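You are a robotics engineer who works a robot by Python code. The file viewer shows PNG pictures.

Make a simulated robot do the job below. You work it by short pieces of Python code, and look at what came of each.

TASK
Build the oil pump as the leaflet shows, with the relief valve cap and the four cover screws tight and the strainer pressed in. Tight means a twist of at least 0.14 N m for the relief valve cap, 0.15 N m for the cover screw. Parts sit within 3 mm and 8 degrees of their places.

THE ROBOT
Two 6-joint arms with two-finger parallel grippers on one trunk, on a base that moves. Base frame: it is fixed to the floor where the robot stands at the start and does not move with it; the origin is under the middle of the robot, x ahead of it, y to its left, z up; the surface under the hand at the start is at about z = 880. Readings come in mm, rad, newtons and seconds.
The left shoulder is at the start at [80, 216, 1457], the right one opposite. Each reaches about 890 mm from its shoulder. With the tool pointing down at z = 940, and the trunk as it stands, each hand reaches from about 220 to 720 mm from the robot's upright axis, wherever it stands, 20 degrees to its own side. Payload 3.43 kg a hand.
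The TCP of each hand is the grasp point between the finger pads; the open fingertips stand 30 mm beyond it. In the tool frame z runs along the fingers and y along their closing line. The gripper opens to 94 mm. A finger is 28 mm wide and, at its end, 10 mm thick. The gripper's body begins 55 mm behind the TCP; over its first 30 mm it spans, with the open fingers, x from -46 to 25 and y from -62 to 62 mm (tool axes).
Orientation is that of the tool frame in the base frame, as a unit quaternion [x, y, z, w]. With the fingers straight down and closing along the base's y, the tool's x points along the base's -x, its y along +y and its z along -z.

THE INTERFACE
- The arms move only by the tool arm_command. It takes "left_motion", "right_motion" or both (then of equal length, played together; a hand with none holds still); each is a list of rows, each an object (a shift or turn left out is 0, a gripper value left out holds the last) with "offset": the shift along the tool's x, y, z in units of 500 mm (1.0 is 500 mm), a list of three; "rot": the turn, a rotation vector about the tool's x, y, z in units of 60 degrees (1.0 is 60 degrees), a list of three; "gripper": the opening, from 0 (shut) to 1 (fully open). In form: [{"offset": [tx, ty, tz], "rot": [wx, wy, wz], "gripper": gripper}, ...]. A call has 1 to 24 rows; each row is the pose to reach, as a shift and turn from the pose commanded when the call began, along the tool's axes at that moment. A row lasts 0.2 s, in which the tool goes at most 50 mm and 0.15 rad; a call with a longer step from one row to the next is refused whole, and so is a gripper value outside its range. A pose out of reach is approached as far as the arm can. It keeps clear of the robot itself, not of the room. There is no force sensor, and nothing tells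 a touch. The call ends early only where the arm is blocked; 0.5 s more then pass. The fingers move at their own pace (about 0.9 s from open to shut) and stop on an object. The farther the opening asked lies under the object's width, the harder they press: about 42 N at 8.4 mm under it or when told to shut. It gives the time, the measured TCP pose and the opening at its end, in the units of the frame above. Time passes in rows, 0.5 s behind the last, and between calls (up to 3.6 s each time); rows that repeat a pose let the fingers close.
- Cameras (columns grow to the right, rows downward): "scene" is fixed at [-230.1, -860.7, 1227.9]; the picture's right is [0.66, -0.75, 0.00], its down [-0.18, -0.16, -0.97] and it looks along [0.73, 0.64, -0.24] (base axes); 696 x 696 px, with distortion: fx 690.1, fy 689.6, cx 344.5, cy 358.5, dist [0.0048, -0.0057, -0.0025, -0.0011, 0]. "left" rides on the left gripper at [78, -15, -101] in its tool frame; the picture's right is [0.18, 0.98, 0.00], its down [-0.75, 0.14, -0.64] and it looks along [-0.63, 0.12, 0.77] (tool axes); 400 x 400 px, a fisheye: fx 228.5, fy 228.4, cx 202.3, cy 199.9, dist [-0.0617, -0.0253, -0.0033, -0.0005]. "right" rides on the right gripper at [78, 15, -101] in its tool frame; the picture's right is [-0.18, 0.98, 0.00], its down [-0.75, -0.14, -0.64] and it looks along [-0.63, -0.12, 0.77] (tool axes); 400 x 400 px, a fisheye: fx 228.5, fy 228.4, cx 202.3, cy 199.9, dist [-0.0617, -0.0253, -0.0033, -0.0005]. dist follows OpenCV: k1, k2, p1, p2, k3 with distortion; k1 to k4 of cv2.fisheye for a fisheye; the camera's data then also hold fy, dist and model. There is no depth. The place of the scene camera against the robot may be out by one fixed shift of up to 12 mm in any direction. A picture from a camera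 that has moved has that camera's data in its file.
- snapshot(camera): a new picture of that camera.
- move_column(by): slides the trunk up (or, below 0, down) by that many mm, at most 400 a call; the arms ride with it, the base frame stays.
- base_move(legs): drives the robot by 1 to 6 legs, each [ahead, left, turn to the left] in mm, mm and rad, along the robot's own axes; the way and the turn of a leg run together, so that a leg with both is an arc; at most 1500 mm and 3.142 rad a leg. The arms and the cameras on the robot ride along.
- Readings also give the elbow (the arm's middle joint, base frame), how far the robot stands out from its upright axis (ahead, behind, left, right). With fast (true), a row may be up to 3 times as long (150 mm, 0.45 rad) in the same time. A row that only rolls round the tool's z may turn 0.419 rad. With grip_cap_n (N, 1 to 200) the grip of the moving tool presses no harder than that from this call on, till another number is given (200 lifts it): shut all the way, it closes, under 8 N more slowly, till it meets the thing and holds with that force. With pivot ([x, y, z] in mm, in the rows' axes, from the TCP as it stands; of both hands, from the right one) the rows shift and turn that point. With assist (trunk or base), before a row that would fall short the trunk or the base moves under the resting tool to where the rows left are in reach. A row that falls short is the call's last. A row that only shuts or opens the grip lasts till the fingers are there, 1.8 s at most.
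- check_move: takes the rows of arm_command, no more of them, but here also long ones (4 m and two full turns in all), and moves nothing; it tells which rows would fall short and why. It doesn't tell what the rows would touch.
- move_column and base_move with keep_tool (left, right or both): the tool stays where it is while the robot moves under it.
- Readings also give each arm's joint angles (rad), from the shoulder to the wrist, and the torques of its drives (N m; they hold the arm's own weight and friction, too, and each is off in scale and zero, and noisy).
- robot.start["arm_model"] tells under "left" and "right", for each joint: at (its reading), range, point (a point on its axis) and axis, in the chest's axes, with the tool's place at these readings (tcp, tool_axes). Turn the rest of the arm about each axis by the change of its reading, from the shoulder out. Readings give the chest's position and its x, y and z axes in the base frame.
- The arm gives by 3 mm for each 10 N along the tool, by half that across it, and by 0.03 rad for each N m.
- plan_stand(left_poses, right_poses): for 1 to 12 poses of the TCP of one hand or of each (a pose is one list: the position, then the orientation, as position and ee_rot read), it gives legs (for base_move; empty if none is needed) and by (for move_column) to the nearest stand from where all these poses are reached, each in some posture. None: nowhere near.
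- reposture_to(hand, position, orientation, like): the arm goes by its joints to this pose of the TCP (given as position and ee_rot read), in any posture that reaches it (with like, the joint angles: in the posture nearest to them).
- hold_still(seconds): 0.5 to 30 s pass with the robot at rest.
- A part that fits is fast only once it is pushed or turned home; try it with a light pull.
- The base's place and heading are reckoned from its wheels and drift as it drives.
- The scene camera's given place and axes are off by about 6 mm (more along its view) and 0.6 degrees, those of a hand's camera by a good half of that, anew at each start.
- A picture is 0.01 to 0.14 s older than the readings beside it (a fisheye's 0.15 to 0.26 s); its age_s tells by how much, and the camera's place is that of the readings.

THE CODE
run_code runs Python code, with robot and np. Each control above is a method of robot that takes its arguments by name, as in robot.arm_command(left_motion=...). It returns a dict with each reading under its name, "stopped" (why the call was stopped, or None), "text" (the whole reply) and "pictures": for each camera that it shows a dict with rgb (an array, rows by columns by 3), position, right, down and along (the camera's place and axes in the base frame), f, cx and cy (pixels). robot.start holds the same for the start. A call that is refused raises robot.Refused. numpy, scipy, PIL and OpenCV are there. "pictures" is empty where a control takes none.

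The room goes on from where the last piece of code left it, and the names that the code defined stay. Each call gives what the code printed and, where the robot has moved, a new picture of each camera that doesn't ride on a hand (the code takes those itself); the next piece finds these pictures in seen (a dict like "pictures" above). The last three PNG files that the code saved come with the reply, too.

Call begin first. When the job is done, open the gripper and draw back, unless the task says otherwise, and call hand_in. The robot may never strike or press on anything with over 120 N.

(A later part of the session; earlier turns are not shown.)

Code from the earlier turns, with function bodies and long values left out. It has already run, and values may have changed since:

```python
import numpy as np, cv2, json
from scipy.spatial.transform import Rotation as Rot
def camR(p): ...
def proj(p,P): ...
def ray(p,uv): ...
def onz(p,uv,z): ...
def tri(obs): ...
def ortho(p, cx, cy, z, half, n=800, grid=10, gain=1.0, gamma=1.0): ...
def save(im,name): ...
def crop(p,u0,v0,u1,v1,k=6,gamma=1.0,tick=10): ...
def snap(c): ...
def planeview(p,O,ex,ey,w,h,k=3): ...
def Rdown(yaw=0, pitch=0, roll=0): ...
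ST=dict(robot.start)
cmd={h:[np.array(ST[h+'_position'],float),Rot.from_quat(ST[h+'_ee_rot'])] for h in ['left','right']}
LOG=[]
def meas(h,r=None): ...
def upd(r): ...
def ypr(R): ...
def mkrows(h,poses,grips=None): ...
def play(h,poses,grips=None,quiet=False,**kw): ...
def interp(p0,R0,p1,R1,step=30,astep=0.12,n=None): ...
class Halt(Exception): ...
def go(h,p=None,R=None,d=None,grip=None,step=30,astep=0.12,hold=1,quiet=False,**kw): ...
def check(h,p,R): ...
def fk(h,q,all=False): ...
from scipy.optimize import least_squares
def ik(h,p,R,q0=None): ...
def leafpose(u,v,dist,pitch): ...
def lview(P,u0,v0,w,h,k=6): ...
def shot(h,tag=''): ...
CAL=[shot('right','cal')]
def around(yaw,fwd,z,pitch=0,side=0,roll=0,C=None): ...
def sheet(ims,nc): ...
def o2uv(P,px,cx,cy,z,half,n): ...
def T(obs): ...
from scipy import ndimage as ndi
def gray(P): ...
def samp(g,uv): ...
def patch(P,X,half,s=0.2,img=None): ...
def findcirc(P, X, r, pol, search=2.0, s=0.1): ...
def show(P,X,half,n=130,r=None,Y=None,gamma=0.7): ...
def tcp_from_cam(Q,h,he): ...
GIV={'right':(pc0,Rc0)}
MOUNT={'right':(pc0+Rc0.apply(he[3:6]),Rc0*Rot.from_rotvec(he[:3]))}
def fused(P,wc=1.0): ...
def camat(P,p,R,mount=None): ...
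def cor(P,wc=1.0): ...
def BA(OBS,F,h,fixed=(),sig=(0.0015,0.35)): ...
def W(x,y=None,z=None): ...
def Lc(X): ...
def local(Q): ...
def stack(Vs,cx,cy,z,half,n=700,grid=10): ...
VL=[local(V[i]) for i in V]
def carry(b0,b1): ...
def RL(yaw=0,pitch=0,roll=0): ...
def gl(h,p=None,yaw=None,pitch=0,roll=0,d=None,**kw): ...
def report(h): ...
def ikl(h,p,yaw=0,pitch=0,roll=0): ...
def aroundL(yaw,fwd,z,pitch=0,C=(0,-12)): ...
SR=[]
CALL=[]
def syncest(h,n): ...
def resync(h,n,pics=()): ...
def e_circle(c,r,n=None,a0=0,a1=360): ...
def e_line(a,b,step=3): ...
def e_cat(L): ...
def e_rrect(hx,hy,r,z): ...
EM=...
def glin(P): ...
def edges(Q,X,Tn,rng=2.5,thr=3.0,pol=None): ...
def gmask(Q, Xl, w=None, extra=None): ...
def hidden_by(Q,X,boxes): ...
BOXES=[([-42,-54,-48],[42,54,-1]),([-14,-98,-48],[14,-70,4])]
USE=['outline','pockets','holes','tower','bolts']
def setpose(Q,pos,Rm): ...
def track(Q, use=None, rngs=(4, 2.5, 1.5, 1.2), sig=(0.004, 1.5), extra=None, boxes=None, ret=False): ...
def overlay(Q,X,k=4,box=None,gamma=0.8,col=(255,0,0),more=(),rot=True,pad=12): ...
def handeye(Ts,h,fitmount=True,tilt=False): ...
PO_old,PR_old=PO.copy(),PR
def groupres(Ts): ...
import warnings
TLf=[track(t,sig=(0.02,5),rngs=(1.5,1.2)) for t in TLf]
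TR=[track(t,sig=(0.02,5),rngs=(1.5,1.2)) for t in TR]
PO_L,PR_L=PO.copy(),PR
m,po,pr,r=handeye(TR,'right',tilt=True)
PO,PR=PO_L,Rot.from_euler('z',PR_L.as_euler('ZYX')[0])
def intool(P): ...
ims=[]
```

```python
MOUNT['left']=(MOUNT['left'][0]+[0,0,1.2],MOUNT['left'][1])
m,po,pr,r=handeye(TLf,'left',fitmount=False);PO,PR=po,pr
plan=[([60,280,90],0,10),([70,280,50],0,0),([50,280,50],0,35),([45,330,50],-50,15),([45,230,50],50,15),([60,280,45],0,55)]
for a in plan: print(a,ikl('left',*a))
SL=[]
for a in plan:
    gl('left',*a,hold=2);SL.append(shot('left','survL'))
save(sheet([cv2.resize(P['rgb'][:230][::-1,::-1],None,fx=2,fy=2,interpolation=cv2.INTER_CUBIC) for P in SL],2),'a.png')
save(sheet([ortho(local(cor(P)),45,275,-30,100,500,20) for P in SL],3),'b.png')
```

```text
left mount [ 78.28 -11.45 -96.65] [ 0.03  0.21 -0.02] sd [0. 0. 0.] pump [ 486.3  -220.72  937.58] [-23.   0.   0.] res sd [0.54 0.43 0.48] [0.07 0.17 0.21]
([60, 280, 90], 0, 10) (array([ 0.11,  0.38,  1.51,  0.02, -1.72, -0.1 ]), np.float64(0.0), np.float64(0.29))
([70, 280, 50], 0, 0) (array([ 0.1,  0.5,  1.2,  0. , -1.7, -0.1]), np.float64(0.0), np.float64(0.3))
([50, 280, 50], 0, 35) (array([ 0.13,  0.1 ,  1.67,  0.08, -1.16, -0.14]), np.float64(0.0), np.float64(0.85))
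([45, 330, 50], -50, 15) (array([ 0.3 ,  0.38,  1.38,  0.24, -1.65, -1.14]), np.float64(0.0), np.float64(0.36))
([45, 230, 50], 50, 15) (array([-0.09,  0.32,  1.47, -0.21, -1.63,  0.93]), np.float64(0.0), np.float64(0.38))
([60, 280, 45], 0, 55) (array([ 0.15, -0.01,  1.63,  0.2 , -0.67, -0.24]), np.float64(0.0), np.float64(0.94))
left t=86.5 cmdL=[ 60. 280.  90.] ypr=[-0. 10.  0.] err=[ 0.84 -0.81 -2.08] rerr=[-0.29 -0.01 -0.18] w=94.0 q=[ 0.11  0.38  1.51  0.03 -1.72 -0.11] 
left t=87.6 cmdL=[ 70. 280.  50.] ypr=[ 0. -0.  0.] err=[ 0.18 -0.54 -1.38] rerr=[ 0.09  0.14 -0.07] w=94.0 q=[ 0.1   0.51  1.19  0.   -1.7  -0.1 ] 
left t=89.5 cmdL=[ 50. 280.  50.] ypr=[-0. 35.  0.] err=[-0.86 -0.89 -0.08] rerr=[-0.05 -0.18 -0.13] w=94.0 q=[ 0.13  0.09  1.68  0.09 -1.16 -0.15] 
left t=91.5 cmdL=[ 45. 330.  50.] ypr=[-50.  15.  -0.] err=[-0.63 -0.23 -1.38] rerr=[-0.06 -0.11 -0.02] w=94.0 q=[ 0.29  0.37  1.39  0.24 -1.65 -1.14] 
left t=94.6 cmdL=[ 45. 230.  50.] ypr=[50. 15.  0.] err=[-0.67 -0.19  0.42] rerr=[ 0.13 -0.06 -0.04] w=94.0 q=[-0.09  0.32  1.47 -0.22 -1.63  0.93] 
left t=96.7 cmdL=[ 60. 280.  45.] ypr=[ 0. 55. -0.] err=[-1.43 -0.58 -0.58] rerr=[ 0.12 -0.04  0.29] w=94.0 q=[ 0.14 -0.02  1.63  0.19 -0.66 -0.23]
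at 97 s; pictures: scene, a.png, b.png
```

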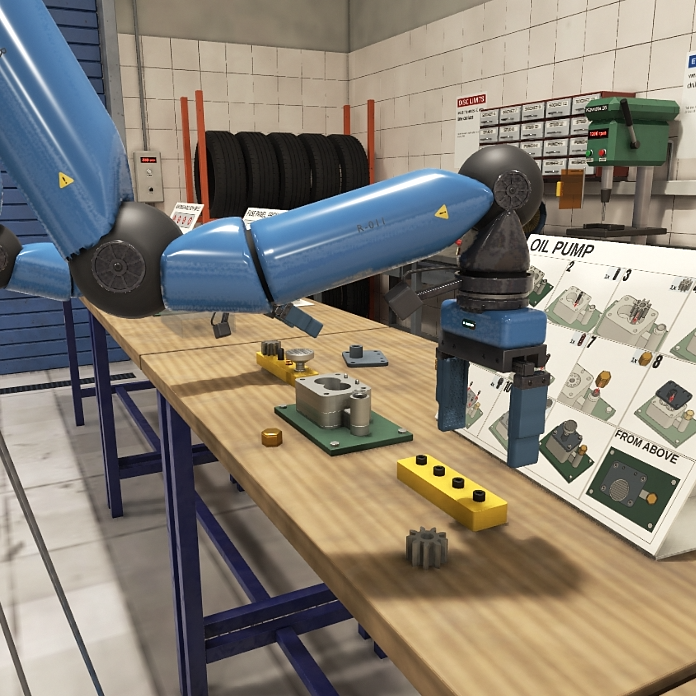

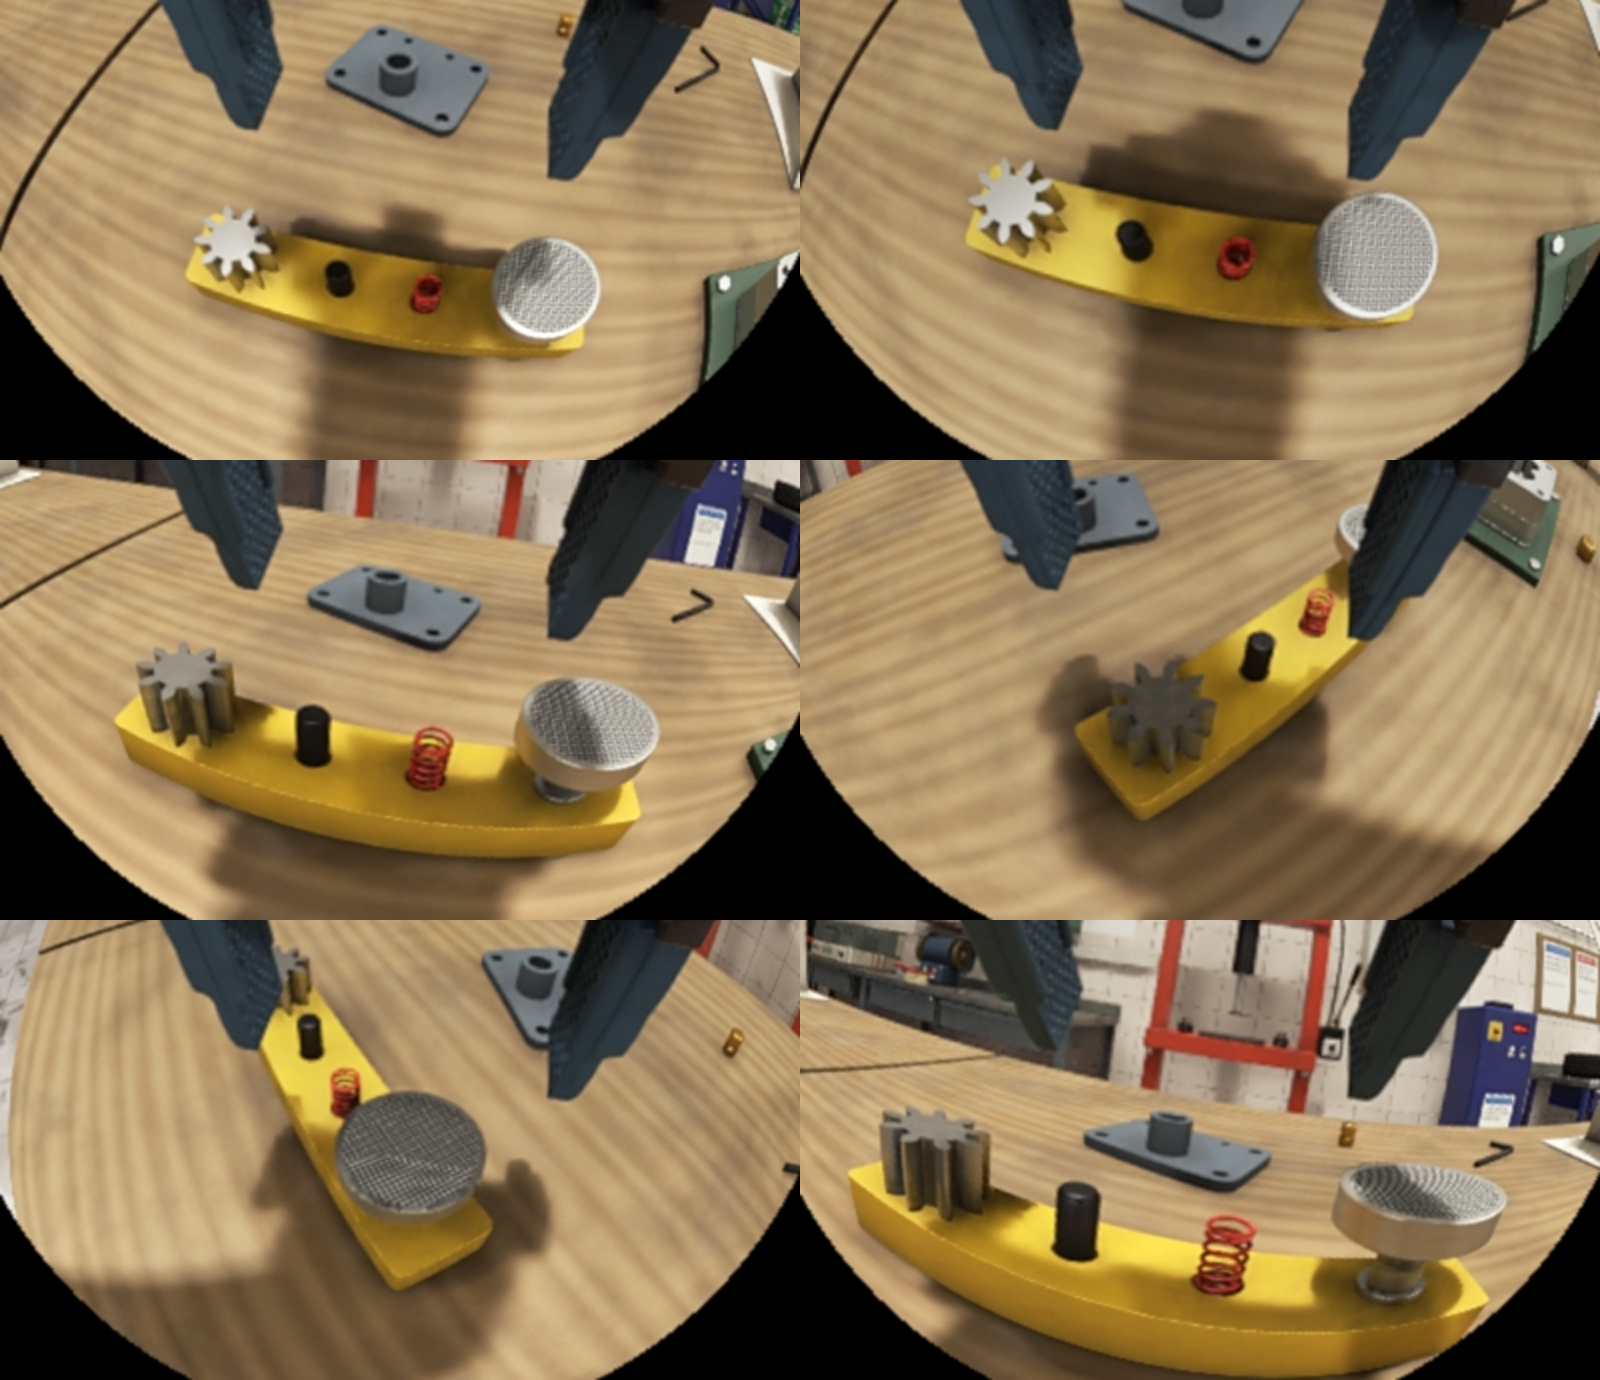

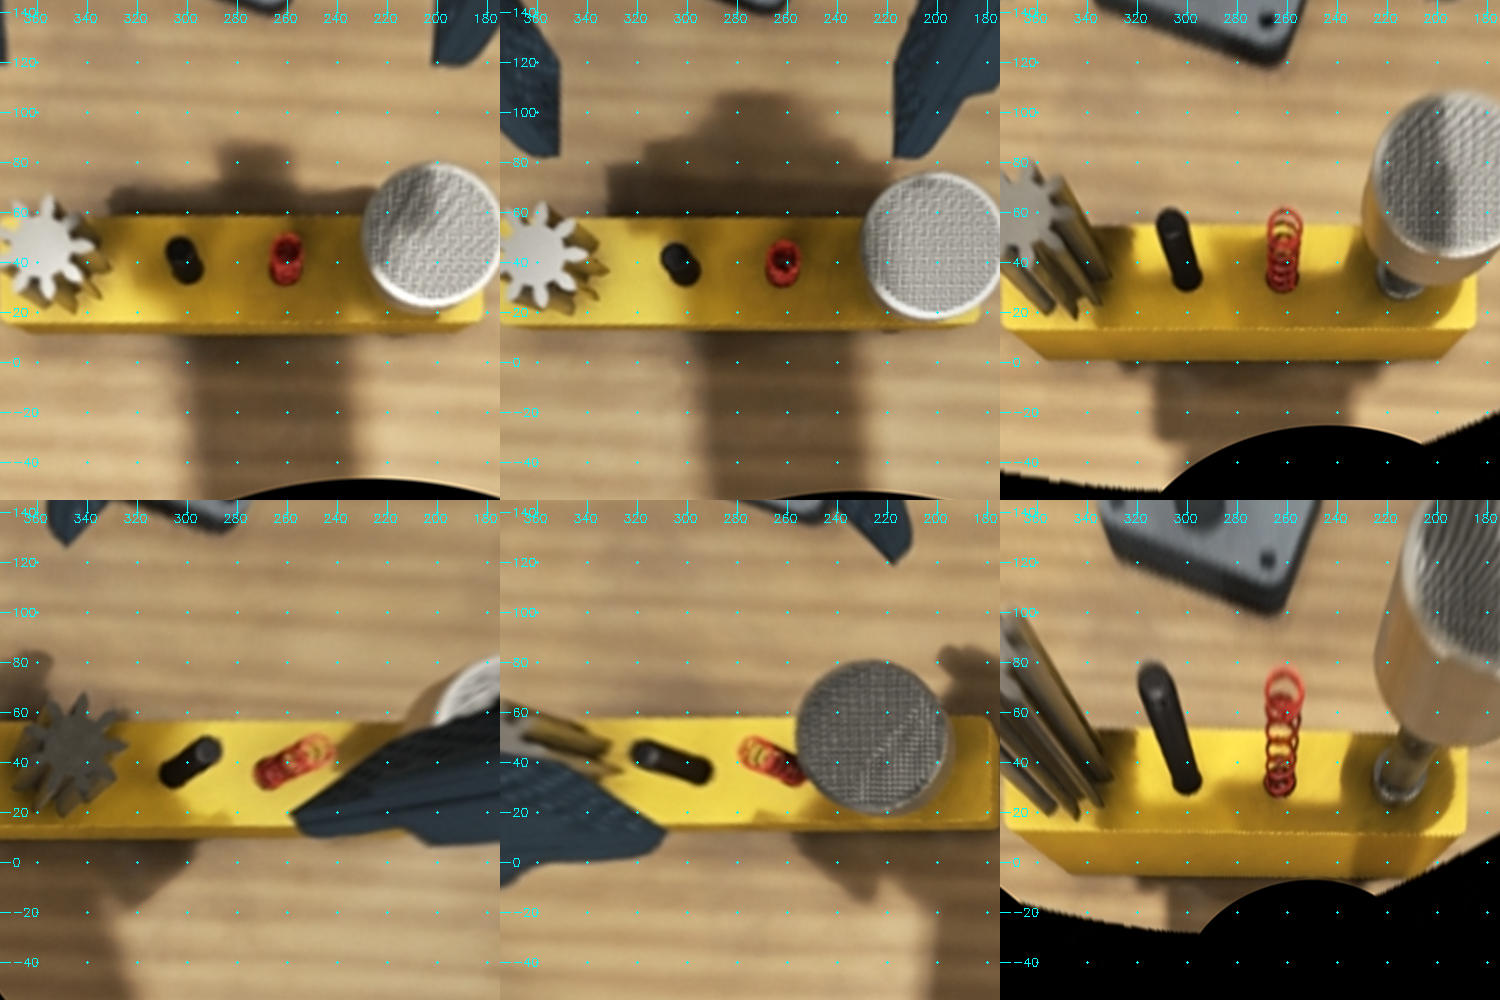

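```python
def side(Q,C,hw,z0,z1,k=10,gamma=0.8,grid=5,marks=None,ax=None):
    C=np.array([C[0],C[1],0.]);d=C-Q['position'];d[2]=0;d/=np.linalg.norm(d)
    if ax is not None: d=np.array([np.cos(np.radians(ax)),np.sin(np.radians(ax)),0])
    rt=np.array([d[1],-d[0],0]);nw=int(2*hw*k);nh=int((z1-z0)*k)
    u=(np.arange(nw)-(nw-1)/2)/k;z=z1-(np.arange(nh)+.5)/k
    X=C+u[None,:,None]*rt+z[:,None,None]*np.array([0,0,1.])
    uv=proj(Q,X).astype(np.float32);im=cv2.remap(Q['rgb'],uv[...,0],uv[...,1],cv2.INTER_CUBIC)
    im=np.ascontiguousarray((255*(im/255.)**gamma).astype(np.uint8))
    if grid:
        for zz in np.arange(np.ceil(z0/grid)*grid,z1,grid):
            r=int(round((z1-zz)*k-.5));cv2.putText(im,'%g'%zz,(1,r+4),0,0.38,(0,255,255),1)
            for uu in np.arange(-(hw//grid)*grid,hw,grid): cv2.circle(im,(int(round(uu*k+(nw-1)/2)),r),1,(0,255,255) if uu else (0,255,0),-1)
        el=np.degrees(np.arctan2(Q['position'][2]-(z0+z1)/2,np.linalg.norm((C-Q['position'])[:2])))
        cv2.putText(im,'az%.0f el%.0f'%(np.degrees(np.arctan2(d[1],d[0])),el),(30,12),0,0.42,(255,255,0),1)
    if marks is not None:
        for Xm,col in (marks if isinstance(marks,list) else [(marks,(255,0,0))]):
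            D=Xm-Q['position'];t=((C-Q['position'])@d)/(D@d);Y=Q['position']+t[:,None]*D
            for y in Y: cv2.circle(im,(int(round((((y-C)@rt)*k+(nw-1)/2)*16)),int(round(((z1-y[2])*k-.5)*16))),18,col,-1,cv2.LINE_AA,4)
    return im
def LQ(P,wc=1.0): return local(cor(P,wc))
QS=[LQ(P) for P in SL]
save(sheet([side(QS[i],c,16,-42,6,10) for c in [(36.5,300.5),(36.5,261.5)] for i in (2,3,4,5)],4),'a.png')
save(sheet([side(QS[i],c,33,-42,16,8) for c in [(36.5,347),(36.5,212)] for i in (2,5)],2),'b.png')
save(sheet([stack(QS,37,280,z,100,800,10) for z in (-34,-32,-10,-8)],2),'c.png')
```

```text
at 97 s; pictures: a.png, b.png, c.png
```

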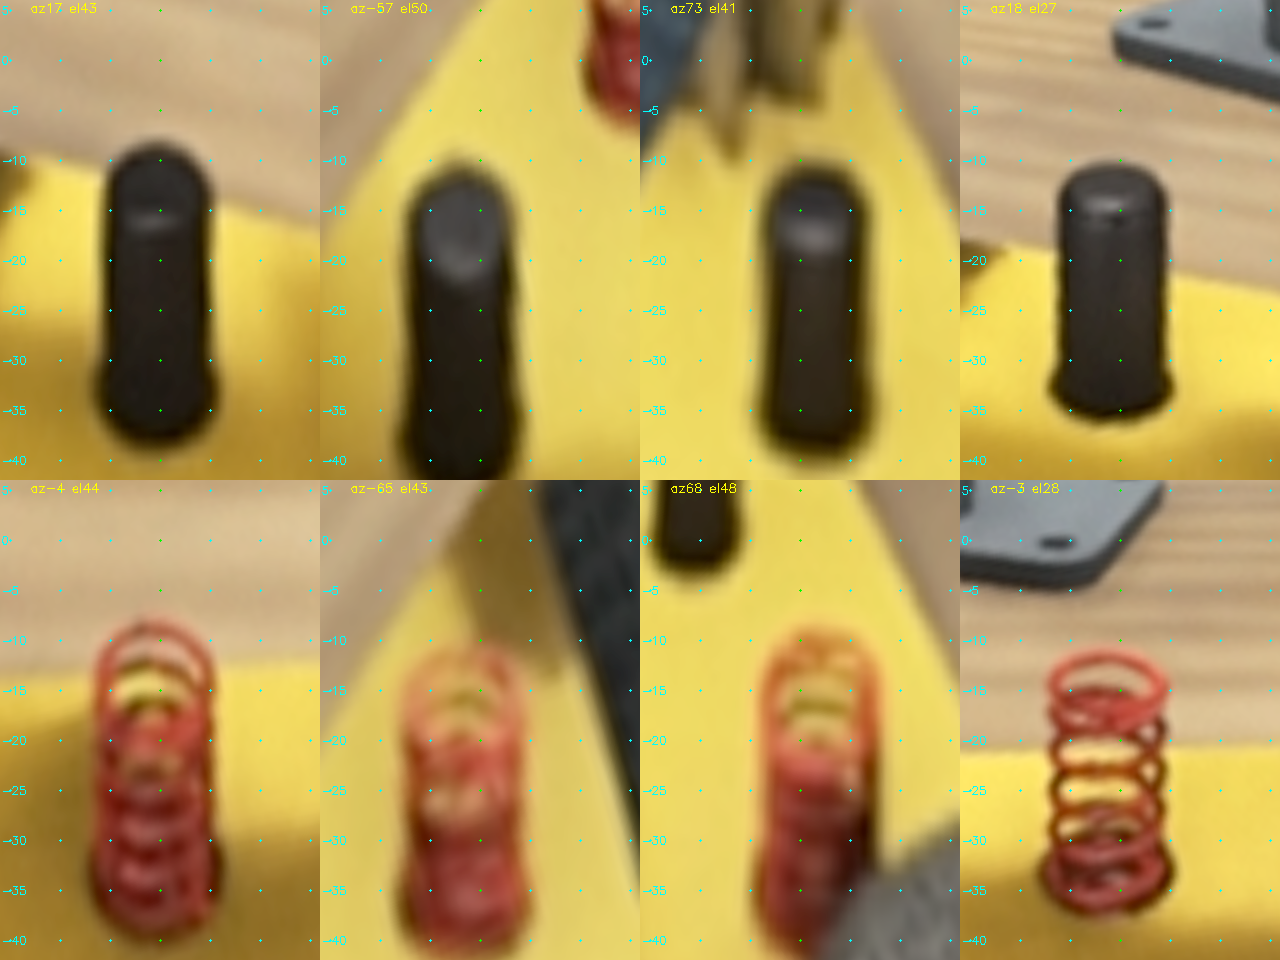

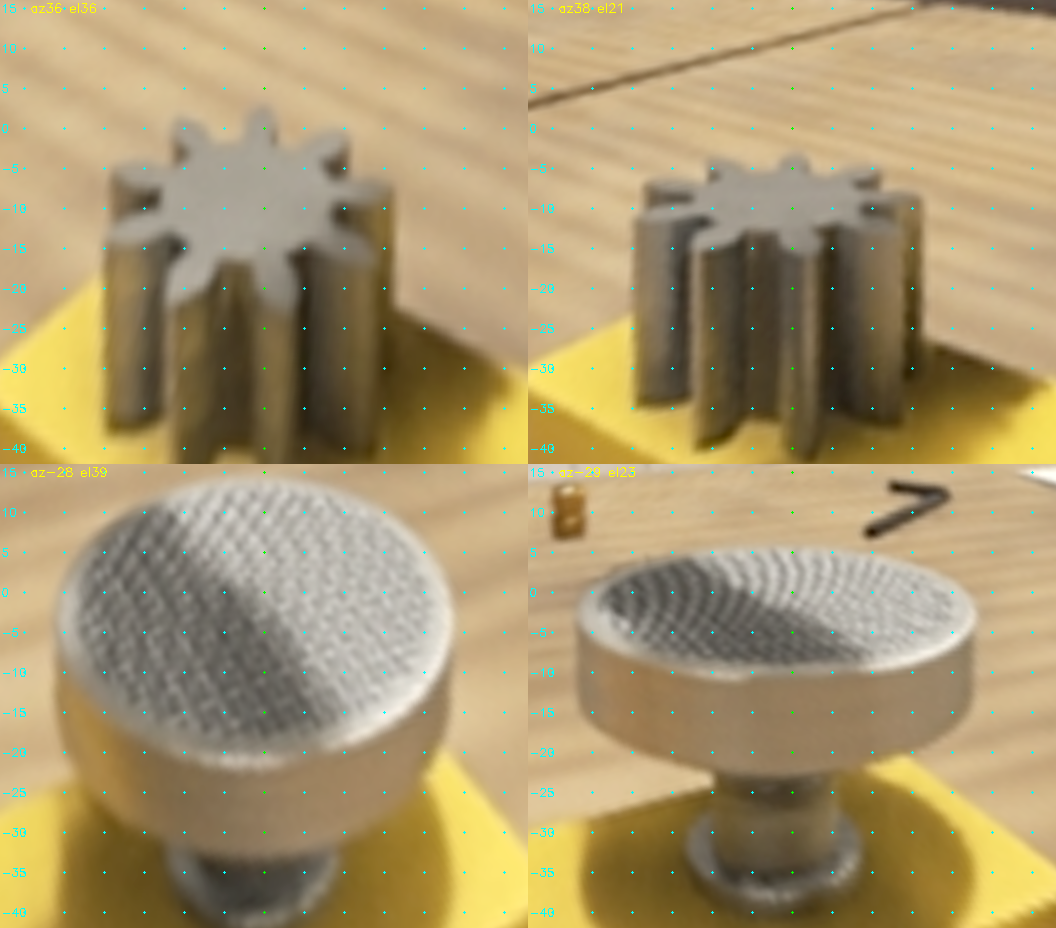

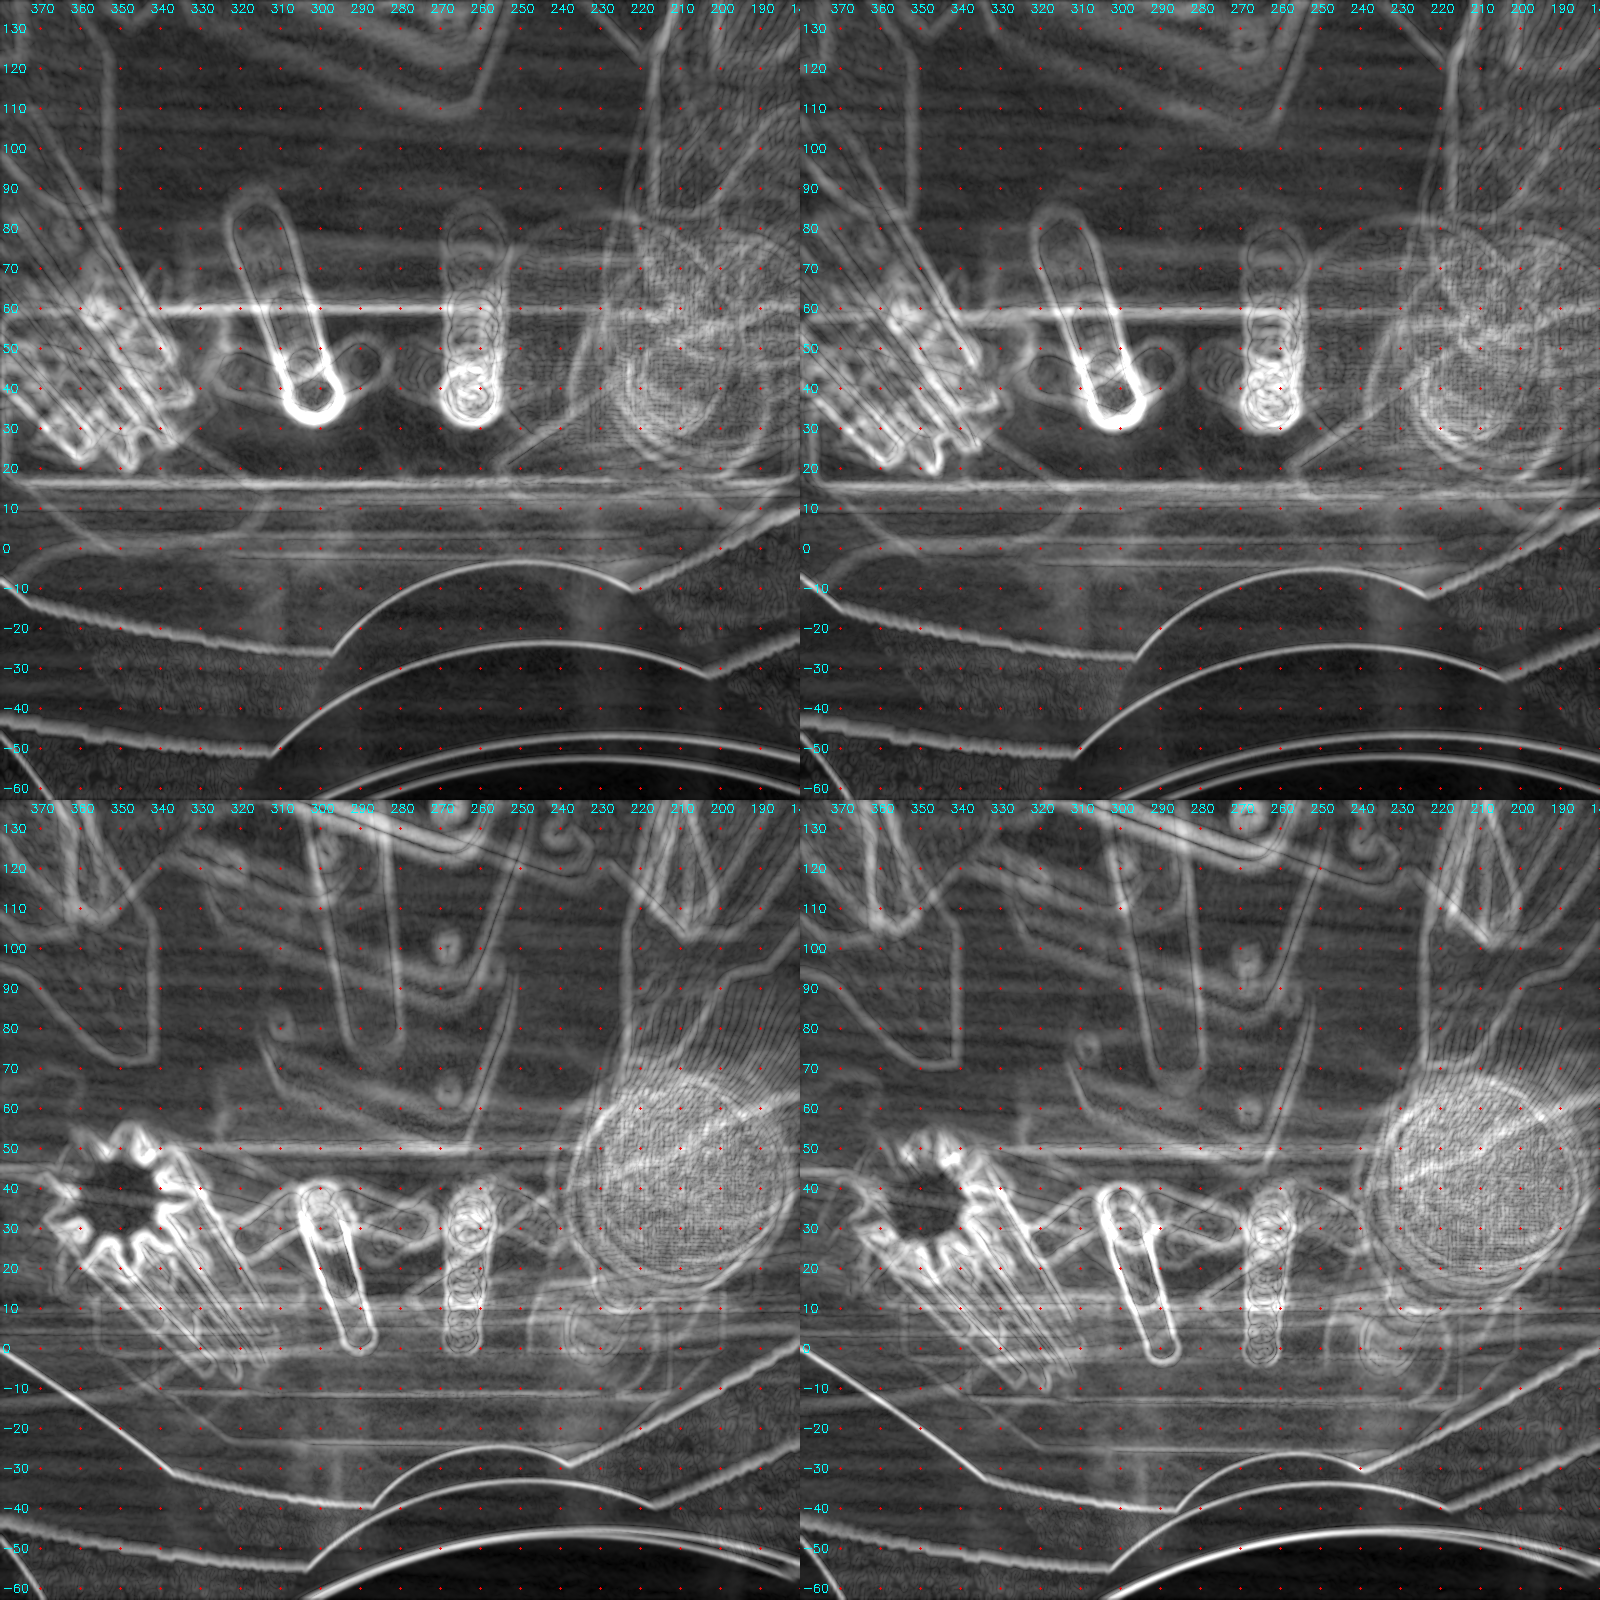

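```python
def e_sil(Q,A,B,r,step=1.5):
    A=np.array(A,float);B=np.array(B,float);a=(B-A)/np.linalg.norm(B-A);n=Q['position']-A;n=n-(n@a)*a;D=np.linalg.norm(n);n/=D;b=np.cross(a,n)
    c=r/D;s=np.sqrt(1-c*c);N=step if isinstance(step,int) else 8
    t=(np.arange(N)+.5)/N;L=A+t[:,None]*(B-A)
    return np.vstack([L+r*(c*n+s*b),L+r*(c*n-s*b)]),np.tile(a,(2*N,1))
def e_arc(Q,C,r,far=True,span=130,n=10,a=(0,0,1)):
    # arc of the circle (centre C, axis a) on the side far from / near to the camera
    C=np.array(C,float);a=np.array(a,float);a/=np.linalg.norm(a);d=Q['position']-C;d=d-(d@a)*a;d/=np.linalg.norm(d)
    if far:d=-d
    b=np.cross(a,d);t=np.radians(span)*((np.arange(n)+.5)/n-.5)
    return C+r*(np.cos(t)[:,None]*d+np.sin(t)[:,None]*b),-np.sin(t)[:,None]*d+np.cos(t)[:,None]*b
def fitm(Qs,model,x0,sig,rngs=(3,2,1.5,1.2),vis=None,thr=4,verbose=True):
    x0=np.array(x0,float);x=x0.copy();sig=np.array(sig,float)
    for rng in rngs:
        O=[]
        for Q in Qs:
            X,Tn=model(x,Q);uv,n,ok,mag=edges(Q,X,Tn,rng,thr)
            if vis is not None: ok&=vis(Q,X)
            O.append((uv[ok],n[ok],ok,np.minimum(mag/20,1)[ok]))
        def f(x): return np.concatenate([((proj(Q,model(x,Q)[0][o[2]])-o[0])*o[1]).sum(1)*o[3]/0.25 for Q,o in zip(Qs,O)]+[(x-x0)/sig])
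        s=least_squares(f,x,loss='cauchy' if rng<2 else 'soft_l1',f_scale=2,x_scale=np.minimum(sig,1));x=s.x
    sd=np.sqrt(np.diag(np.linalg.inv(s.jac.T@s.jac)))
    if verbose: print('fit',x,'sd',sd,'n',[int(o[2].sum()) for o in O],'res',round(1.48*np.median(np.abs(s.fun[:-len(x)]))*.25,2))
    return x
def m_pin(x,Q): return e_cat([e_sil(Q,[x[0],x[1],x[2]-2],[x[0],x[1],x[2]-15],x[3]),e_arc(Q,[x[0],x[1],x[2]-0.5],x[3]-0.5,True)])
PIN=fitm(QS,m_pin,[38.3,301.7,-14.5,5.4],[3,3,3,1],vis=gmask)
# hand model for clearance checks
def boxpts(lo,hi,s=8):
    g=[np.linspace(a,b,max(2,int((b-a)/s)+2)) for a,b in zip(lo,hi)];G=np.stack(np.meshgrid(*g,indexing='ij'),-1);m=np.zeros(G.shape[:3],bool)
    m[[0,-1]]=1;m[:,[0,-1]]=1;m[:,:,[0,-1]]=1;return G[m]
def handpts(h,p,R,w,arm=True):
    cy=MOUNT[h][0][1]
    P=[boxpts([-14,s*w/2+min(0,s*10),0],[14,s*w/2+max(0,s*10),30],4) for s in(1,-1)]+[boxpts([-14,s*w/2+min(0,s*16),-55],[14,s*w/2+max(0,s*16),0]) for s in (1,-1)]
    P+=[boxpts([-46,-62,-85],[25,62,-55]),boxpts([-50,-64,-135],[35,64,-85]),boxpts([25,cy-25,-160],[105,cy+25,-82]),boxpts([-48,-48,-255],[48,48,-135])]
    X=p+R.apply(np.vstack(P))
    if arm:
        q,e,m=ik(h,W(p),PR*R);pts=fk(h,q,True)[2];a=Lc(pts[2][0]);b=Lc(pts[4][0]);sph=np.random.RandomState(0).randn(80,3);sph*=62/np.linalg.norm(sph,axis=1)[:,None]
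        X=np.vstack([X]+[a+(b-a)*t+sph for t in np.linspace(0,1,14)])
    return X
from scipy.spatial import cKDTree
SCN=dict(table=([-180,-900,-90],[600,900,-56]),plate=([-60,-120,-56],[60,76,-44]),body=([-40,-52,-48],[40,52,8]),tower=([-14,-98,-48],[14,-70,24]),rackS=([-28,-375,-56],[24,-215,-24]),rackL=([12,185,-56],[66,372,0]),cap=([-127,-58,-56],[-97,-28,-38]),idler=([-118,-412,-56],[-74,-368,-32]))
def clear(X):
    out={}
    for k,(lo,hi) in SCN.items():
        d=np.maximum(np.maximum(np.array(lo)-X,X-np.array(hi)),0);out[k]=np.linalg.norm(d,axis=1).min()
    a=np.array([140,-45,-56.]);e=np.array([-0.095,-0.995,0]);n=np.array([-0.862,0.082,0.5]);u=np.cross(n,e);u*=np.sign(u[2]);D=X-a
    d=np.stack([np.maximum(np.maximum(-D@e,D@e-450),0),np.maximum(np.maximum(-D@u,D@u-315),0),np.maximum(D@n,0)],1);out['leaflet']=np.linalg.norm(d,axis=1).min()
    return {k:int(v) for k,v in out.items() if v<45}
def gap(A,B): return round(cKDTree(A).query(B)[0].min(),1)
def obspose(h,T,az,el,dist,sidef,off=12,roll=0):
    # camera at dist from T, looking along azimuth az, depression el; fingers to the right (sidef=+1) or left (-1) of the view
    a,e=np.radians(az),np.radians(el);d=np.array([np.cos(a)*np.cos(e),np.sin(a)*np.cos(e),-np.sin(e)]);c=np.array(T,float)-dist*d
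    rt=np.array([np.sin(a),-np.cos(a),0]);up=np.cross(rt,d);f=sidef*rt*np.cos(np.radians(roll))+up*np.sin(np.radians(roll))
    o=np.radians(off);z=d*np.cos(o)-f*np.sin(o);x=-(f*np.cos(o)+d*np.sin(o));R=Rot.from_matrix(np.array([x,np.cross(z,x),z]).T)
    return c-R.apply(MOUNT[h][0]),R
A=handpts('left',np.array([0,-15.75,30]),Rdown(0),30)
for az,el,dist,sd,off,roll in [(60,25,170,1,5,0),(60,25,170,-1,5,0),(65,25,170,1,5,20),(70,25,180,1,5,20),(55,25,170,1,5,25),(110,25,170,1,5,20),(110,25,170,-1,5,20)]:
    p,R=obspose('right',[0,-15.75,0],az,el,dist,sd,off,roll);B=handpts('right',p,R,0)
    q,e,m=ik('right',W(p),PR*R);print((az,el,dist,sd,off,roll),p,q,round(e,1),round(m,2),clear(B),gap(A,B))
```

```text
fit [ 38.09 301.63 -13.76   5.61] sd [0.05 0.04 0.13 0.03] n [12, 26, 26, 19, 19, 18] res 0.59
(60, 25, 170, 1, 5, 0) [  29.29 -101.38    8.33] [ 0.17  0.2   0.    1.15  1.18 -1.25 -0.06] 0.0 0.76 {'table': 29, 'plate': 30, 'body': 14, 'tower': 1, 'rackS': 8} 30.8
(60, 25, 170, -1, 5, 0) [-81.37 -20.32  40.24] [-0.11 -0.24  0.    1.73  1.06 -0.88 -2.9 ] 0.0 0.1 {'body': 19} 1.0
(65, 25, 170, 1, 5, 20) [ 42.72 -89.97  30.43] [ 0.14  0.26  0.    1.15  1.13 -1.32 -0.36] 0.0 0.69 {'body': 11, 'tower': 13, 'rackS': 38} 22.6
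(70, 25, 180, 1, 5, 20) [ 45.93 -94.48  34.66] [ 0.16  0.33  0.    1.08  1.12 -1.41 -0.42] 0.0 0.6 {'body': 17, 'tower': 19, 'rackS': 38} 28.4
(55, 25, 170, 1, 5, 25) [ 29.96 -93.67  35.94] [ 0.13  0.12  0.    1.36  1.1  -1.18 -0.29] 0.0 0.82 {'body': 17, 'tower': 4} 16.5
(110, 25, 170, 1, 5, 20) [ 82.69 -38.02  30.43] [ 0.01  0.86  0.    0.22  0.94 -1.54 -0.95] 44.0 0.18 {'body': 20, 'leaflet': 0} 9.5
(110, 25, 170, -1, 5, 20) [-42.5  -68.71  60.41] [ 0.1   0.31  0.    1.18  1.06 -1.85 -3.07] 0.0 -0.07 {'body': 26, 'tower': 26} 4.2
at 97 s; pictures: none, as the robot has not moved
```

```python
def curL(h): return Lc(cmd[h][0]),PR.inv()*cmd[h][1]
def pathcheck(h,way,w,other=True):
    p0,R0=curL(h);o='left' if h=='right' else 'right';A=handpts(o,*curL(o),ST[o+'_width']);worst={};mm=9;g=999;q=None
    for p1,R1 in way:
        for p,R in interp(p0,R0,np.array(p1,float),R1,40,0.2):
            B=handpts(h,p,R,w);q,e,m=ik(h,W(p),PR*R,q);mm=min(mm,m if e<0.5 else -9);g=min(g,gap(A,B))
            for k,v in clear(B).items(): worst[k]=min(v,worst.get(k,99))
        p0,R0=np.array(p1,float),R1
    print('path',h,'joint margin',round(mm,2),'gap to other',g,worst,'q end',q)
def goP(h,p,R,**kw):
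    kw.setdefault('astep',0.14);return go(h,W(p),PR*R,**kw)
gl('left',[38.1,301.6,60],0,grip=40)
gl('left',[38.1,301.6,22],0,grip=40,hold=2,step=15)
P=shot('left','pin pre');Q=LQ(P)
x=fitm([Q],m_pin,PIN,[1,1,0.01,0.3],vis=gmask)
save(overlay(Q,m_pin(PIN,Q)[0],8,(140,90,260,220),0.7),'a.png')
OBSP=obspose('right',[0,-15.75,0],68,25,195,1,5,12);B=handpts('right',*OBSP,0);print(OBSP[0],clear(B),gap(A,B))
pathcheck('right',[([0,-250,110],OBSP[1]),(OBSP[0]+[0,0,60],OBSP[1]),OBSP],0)
```

```text
left t=98.8 cmdL=[ 38.1 301.6  60. ] ypr=[ 0. -0.  0.] err=[-0.4   0.9  -1.58] rerr=[-0.09 -0.14  0.04] w=39.3 q=[ 0.15  0.41  1.38  0.   -1.79 -0.15] 
left t=99.8 cmdL=[ 38.1 301.6  22. ] ypr=[ 0. -0.  0.] err=[-1.04  0.09  1.12] rerr=[-0.09 -0.14  0.04] w=39.3 q=[ 0.15  0.41  1.27  0.   -1.67 -0.15] 
fit [ 39.18 301.4  -13.76   5.64] sd [0.09 0.05 0.01 0.05] n [26] res 0.12
[  36.75 -112.59   32.09] {'body': 32, 'tower': 12, 'rackS': 32} 36.6
path right joint margin 0.08 gap to other 317.5 {'tower': 12, 'body': 32, 'rackS': 32} q end [ 0.2   0.29  0.    1.12  1.13 -1.42 -0.28]
at 100 s; pictures: scene, a.png
```

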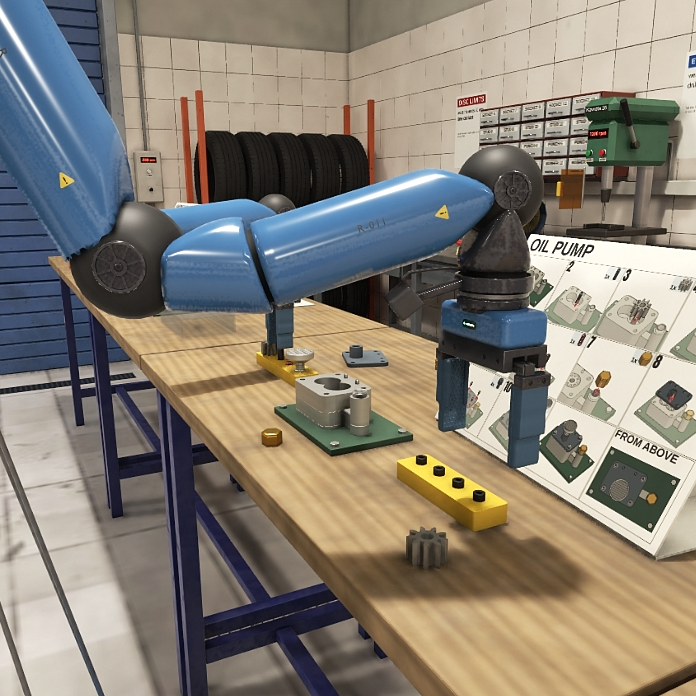

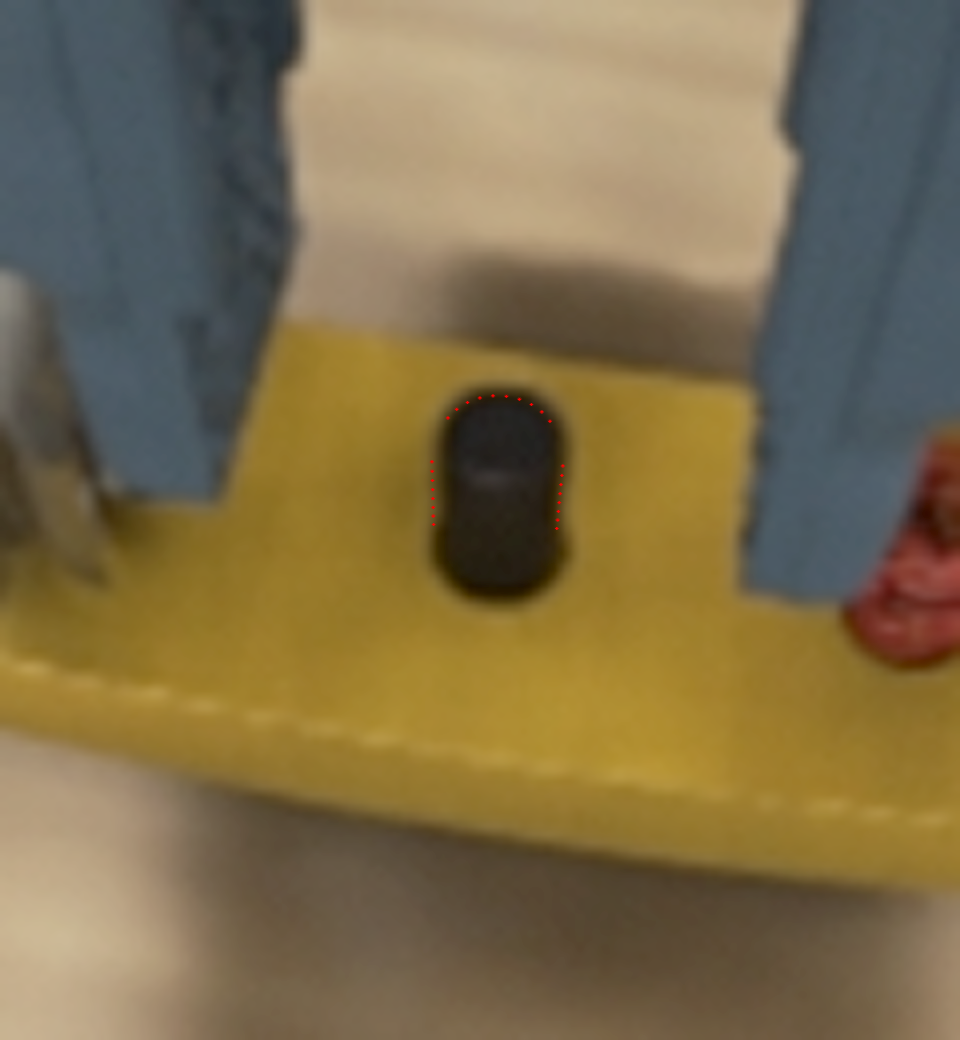

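```python
def grip(h,w,n=2,**kw):
    return play(h,[tuple(cmd[h])]*n,[w]*n,**kw)
goP('right',[0,-250,110],OBSP[1],grip=0)
goP('right',OBSP[0]+[0,0,60],OBSP[1])
goP('right',OBSP[0]+[0,-5,10],OBSP[1],step=15)
grip('left',24)
gl('left',[38.8,301.5,8],step=7,hold=2)
P0=shot('left','pin pre2')
grip('left',0,3)
P1=shot('left','pin gripped')
gl('left',d=[0,0,36],step=6)
gl('left',d=[0,0,30],step=15)
P2=shot('left','pin lifted')
save(sheet([crop(P,150,90,260,220,5,0.7,0)[::-1,::-1] for P in (P0,P1,P2)],3),'a.png')
PRr=shot('right');save(cv2.resize(PRr['rgb'],None,fx=2.5,fy=2.5,interpolation=cv2.INTER_CUBIC),'b.png')
```

```text
right t=102.2 cmdL=[  -0. -250.  110.] ypr=[-12.3    8.68  63.74] err=[ 0.11 -0.78  0.42] rerr=[ 0.08 -0.17  0.27] w=0.1 q=[ 0.51  0.29  1.35  1.12 -1.81 -0.2 ] 
right t=103.8 cmdL=[  36.75 -112.59   92.09] ypr=[-12.3    8.68  63.74] err=[-0.18 -0.17  1.02] rerr=[-0.09 -0.02  0.23] w=0.1 q=[ 0.2   0.26  1.36  1.11 -1.51 -0.09] 
right t=105.2 cmdL=[  36.75 -117.59   42.09] ypr=[-12.3    8.68  63.74] err=[ 0.03 -0.51  0.52] rerr=[-0.09 -0.02  0.23] w=0.1 q=[ 0.21  0.28  1.15  1.13 -1.44 -0.26] 
left t=106.1 cmdL=[ 38.1 301.6  22. ] ypr=[ 0. -0.  0.] err=[-0.81  0.07  0.62] rerr=[-0.09 -0.14  0.04] w=23.4 q=[ 0.15  0.41  1.26  0.   -1.67 -0.15] 
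left t=107.2 cmdL=[ 38.8 301.5   8. ] ypr=[ 0. -0.  0.] err=[ 0.11  0.43 -0.38] rerr=[-0.09 -0.14  0.04] w=23.4 q=[ 0.14  0.41  1.22  0.   -1.63 -0.14] 
left t=108.4 cmdL=[ 38.8 301.5   8. ] ypr=[ 0. -0.  0.] err=[ 0.34  0.41 -0.68] rerr=[-0.09 -0.14  0.04] w=10.5 q=[ 0.14  0.41  1.22  0.   -1.63 -0.14] 
left t=109.9 cmdL=[ 38.8 301.5  44. ] ypr=[ 0. -0.  0.] err=[-1.59  0.36  0.82] rerr=[-0.07 -0.25  0.04] w=10.5 q=[ 0.14  0.41  1.33  0.   -1.74 -0.14] 
left t=110.7 cmdL=[ 38.8 301.5  74. ] ypr=[ 0. -0.  0.] err=[-0.55  1.23 -0.18] rerr=[-0.07 -0.25  0.04] w=10.5 q=[ 0.15  0.42  1.42  0.   -1.83 -0.15]
at 111 s; pictures: scene, a.png, b.png
```

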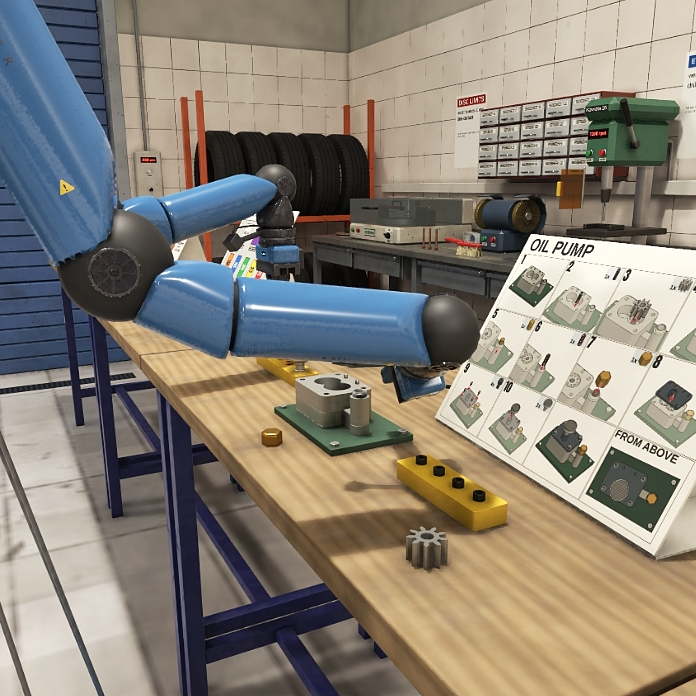

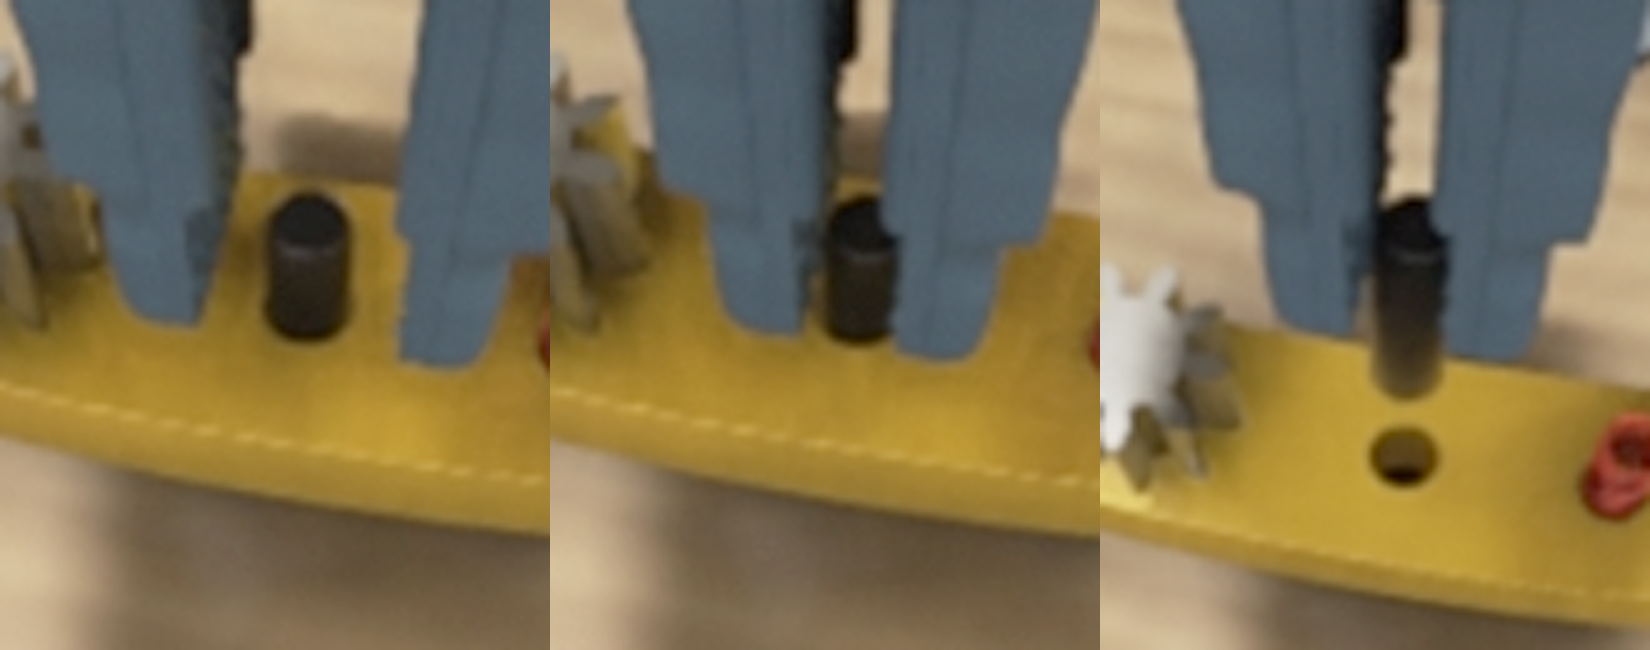

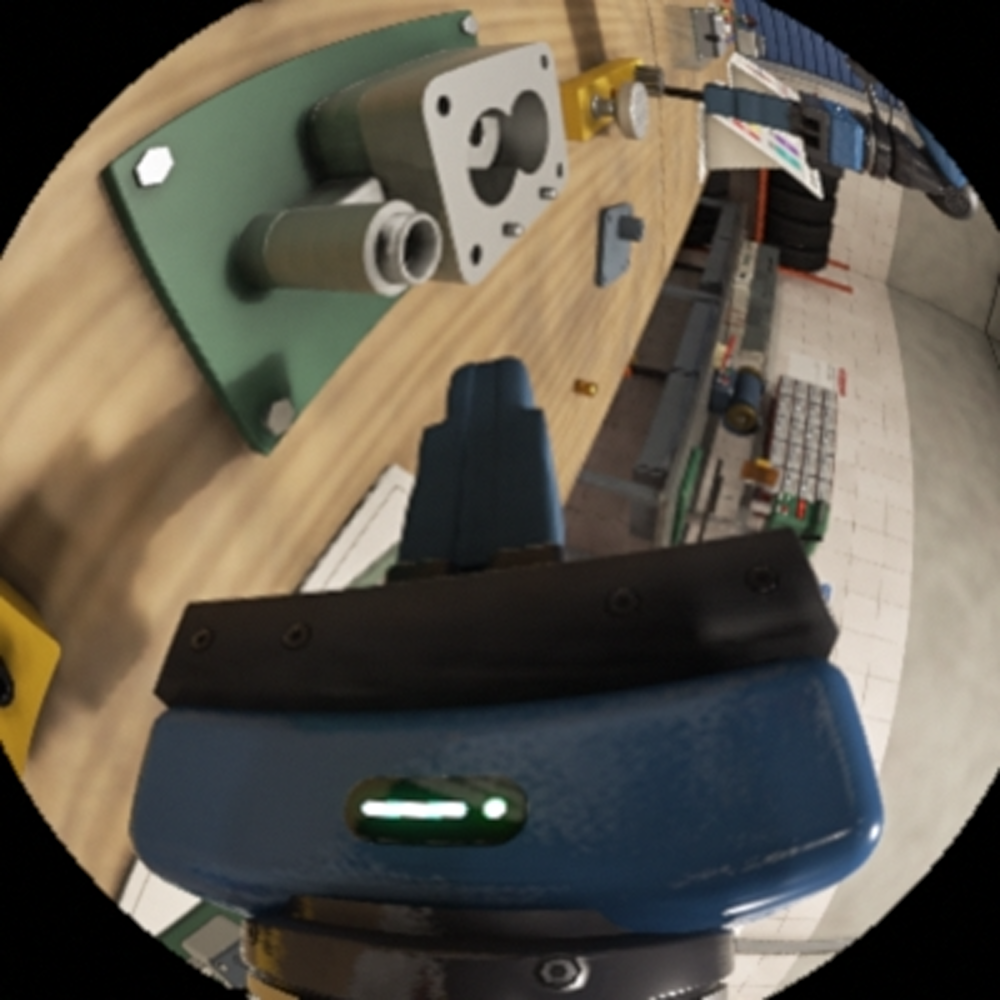

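```python
gl('left',[38.8,301.5,90]);gl('left',[0,-15.75,90]);gl('left',[0,-15.75,66],step=10,hold=2)
def handboxes(Ql,h):
    # boxes (pump frame) covering the other hand's fingers, for masking
    p,R=curL(h);w=ST[h+'_width'];X=p+R.apply(boxpts([-16,-w/2-17,-55],[16,w/2+17,31.5],50));return [(X.min(0),X.max(0))]
def both(work='left',tag='',boxes=(),extra=None,use=None,rngs=(4,2.5,1.5,1.2)):
    ob='right' if work=='left' else 'left'
    A=track(LQ(shot(work,tag)),boxes=list(boxes),extra=extra,use=use,rngs=rngs);B=track(LQ(shot(ob,tag)),boxes=list(boxes)+handboxes(None,work),use=use,rngs=rngs)
    print('work tcp',A['tp'],ypr(A['tR']),A['fit'],'vs cmd',A['tp']-curL(work)[0],'| obs',B['tp']-curL(ob)[0],B['fit'])
    return A,B
A,B=both('left','pin',boxes=[([-7,-23,3],[7,-9,40])],rngs=(6,4,2.5,1.5,1.2))
save(sheet([cv2.resize(overlay(t,t['obs'][0],5,None),(800,640)) for t in (A,B)],2),'a.png')
save(sheet([side(t,(0,-15.75),22,-10,60,14) for t in (A,B)],2),'b.png')
```

```text
left t=111.3 cmdL=[ 38.8 301.5  90. ] ypr=[ 0. -0.  0.] err=[ 0.23  0.15 -0.98] rerr=[-0.09 -0.14  0.04] w=10.5 q=[ 0.15  0.43  1.45  0.   -1.88 -0.15] 
left t=114.1 cmdL=[  0.   -15.75  90.  ] ypr=[ 0. -0.  0.] err=[-0.48 -1.28  0.22] rerr=[ 0.05 -0.22  0.04] w=0.0 q=[-0.5   0.48  1.37 -0.   -1.84  0.5 ] 
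left t=115.1 cmdL=[  0.   -15.75  66.  ] ypr=[ 0. -0.  0.] err=[-0.34 -1.11  1.12] rerr=[-0.09 -0.14  0.04] w=0.0 q=[-0.5   0.47  1.31  0.   -1.77  0.5 ] 
work tcp [  0.29 -15.76  66.28] [ 0.03  0.08 -0.22] (263, 0.26) vs cmd [ 0.29 -0.01  0.28] | obs [-0.46 -1.2   1.41] (242, 0.21)
at 115 s; pictures: scene, a.png, b.png
```

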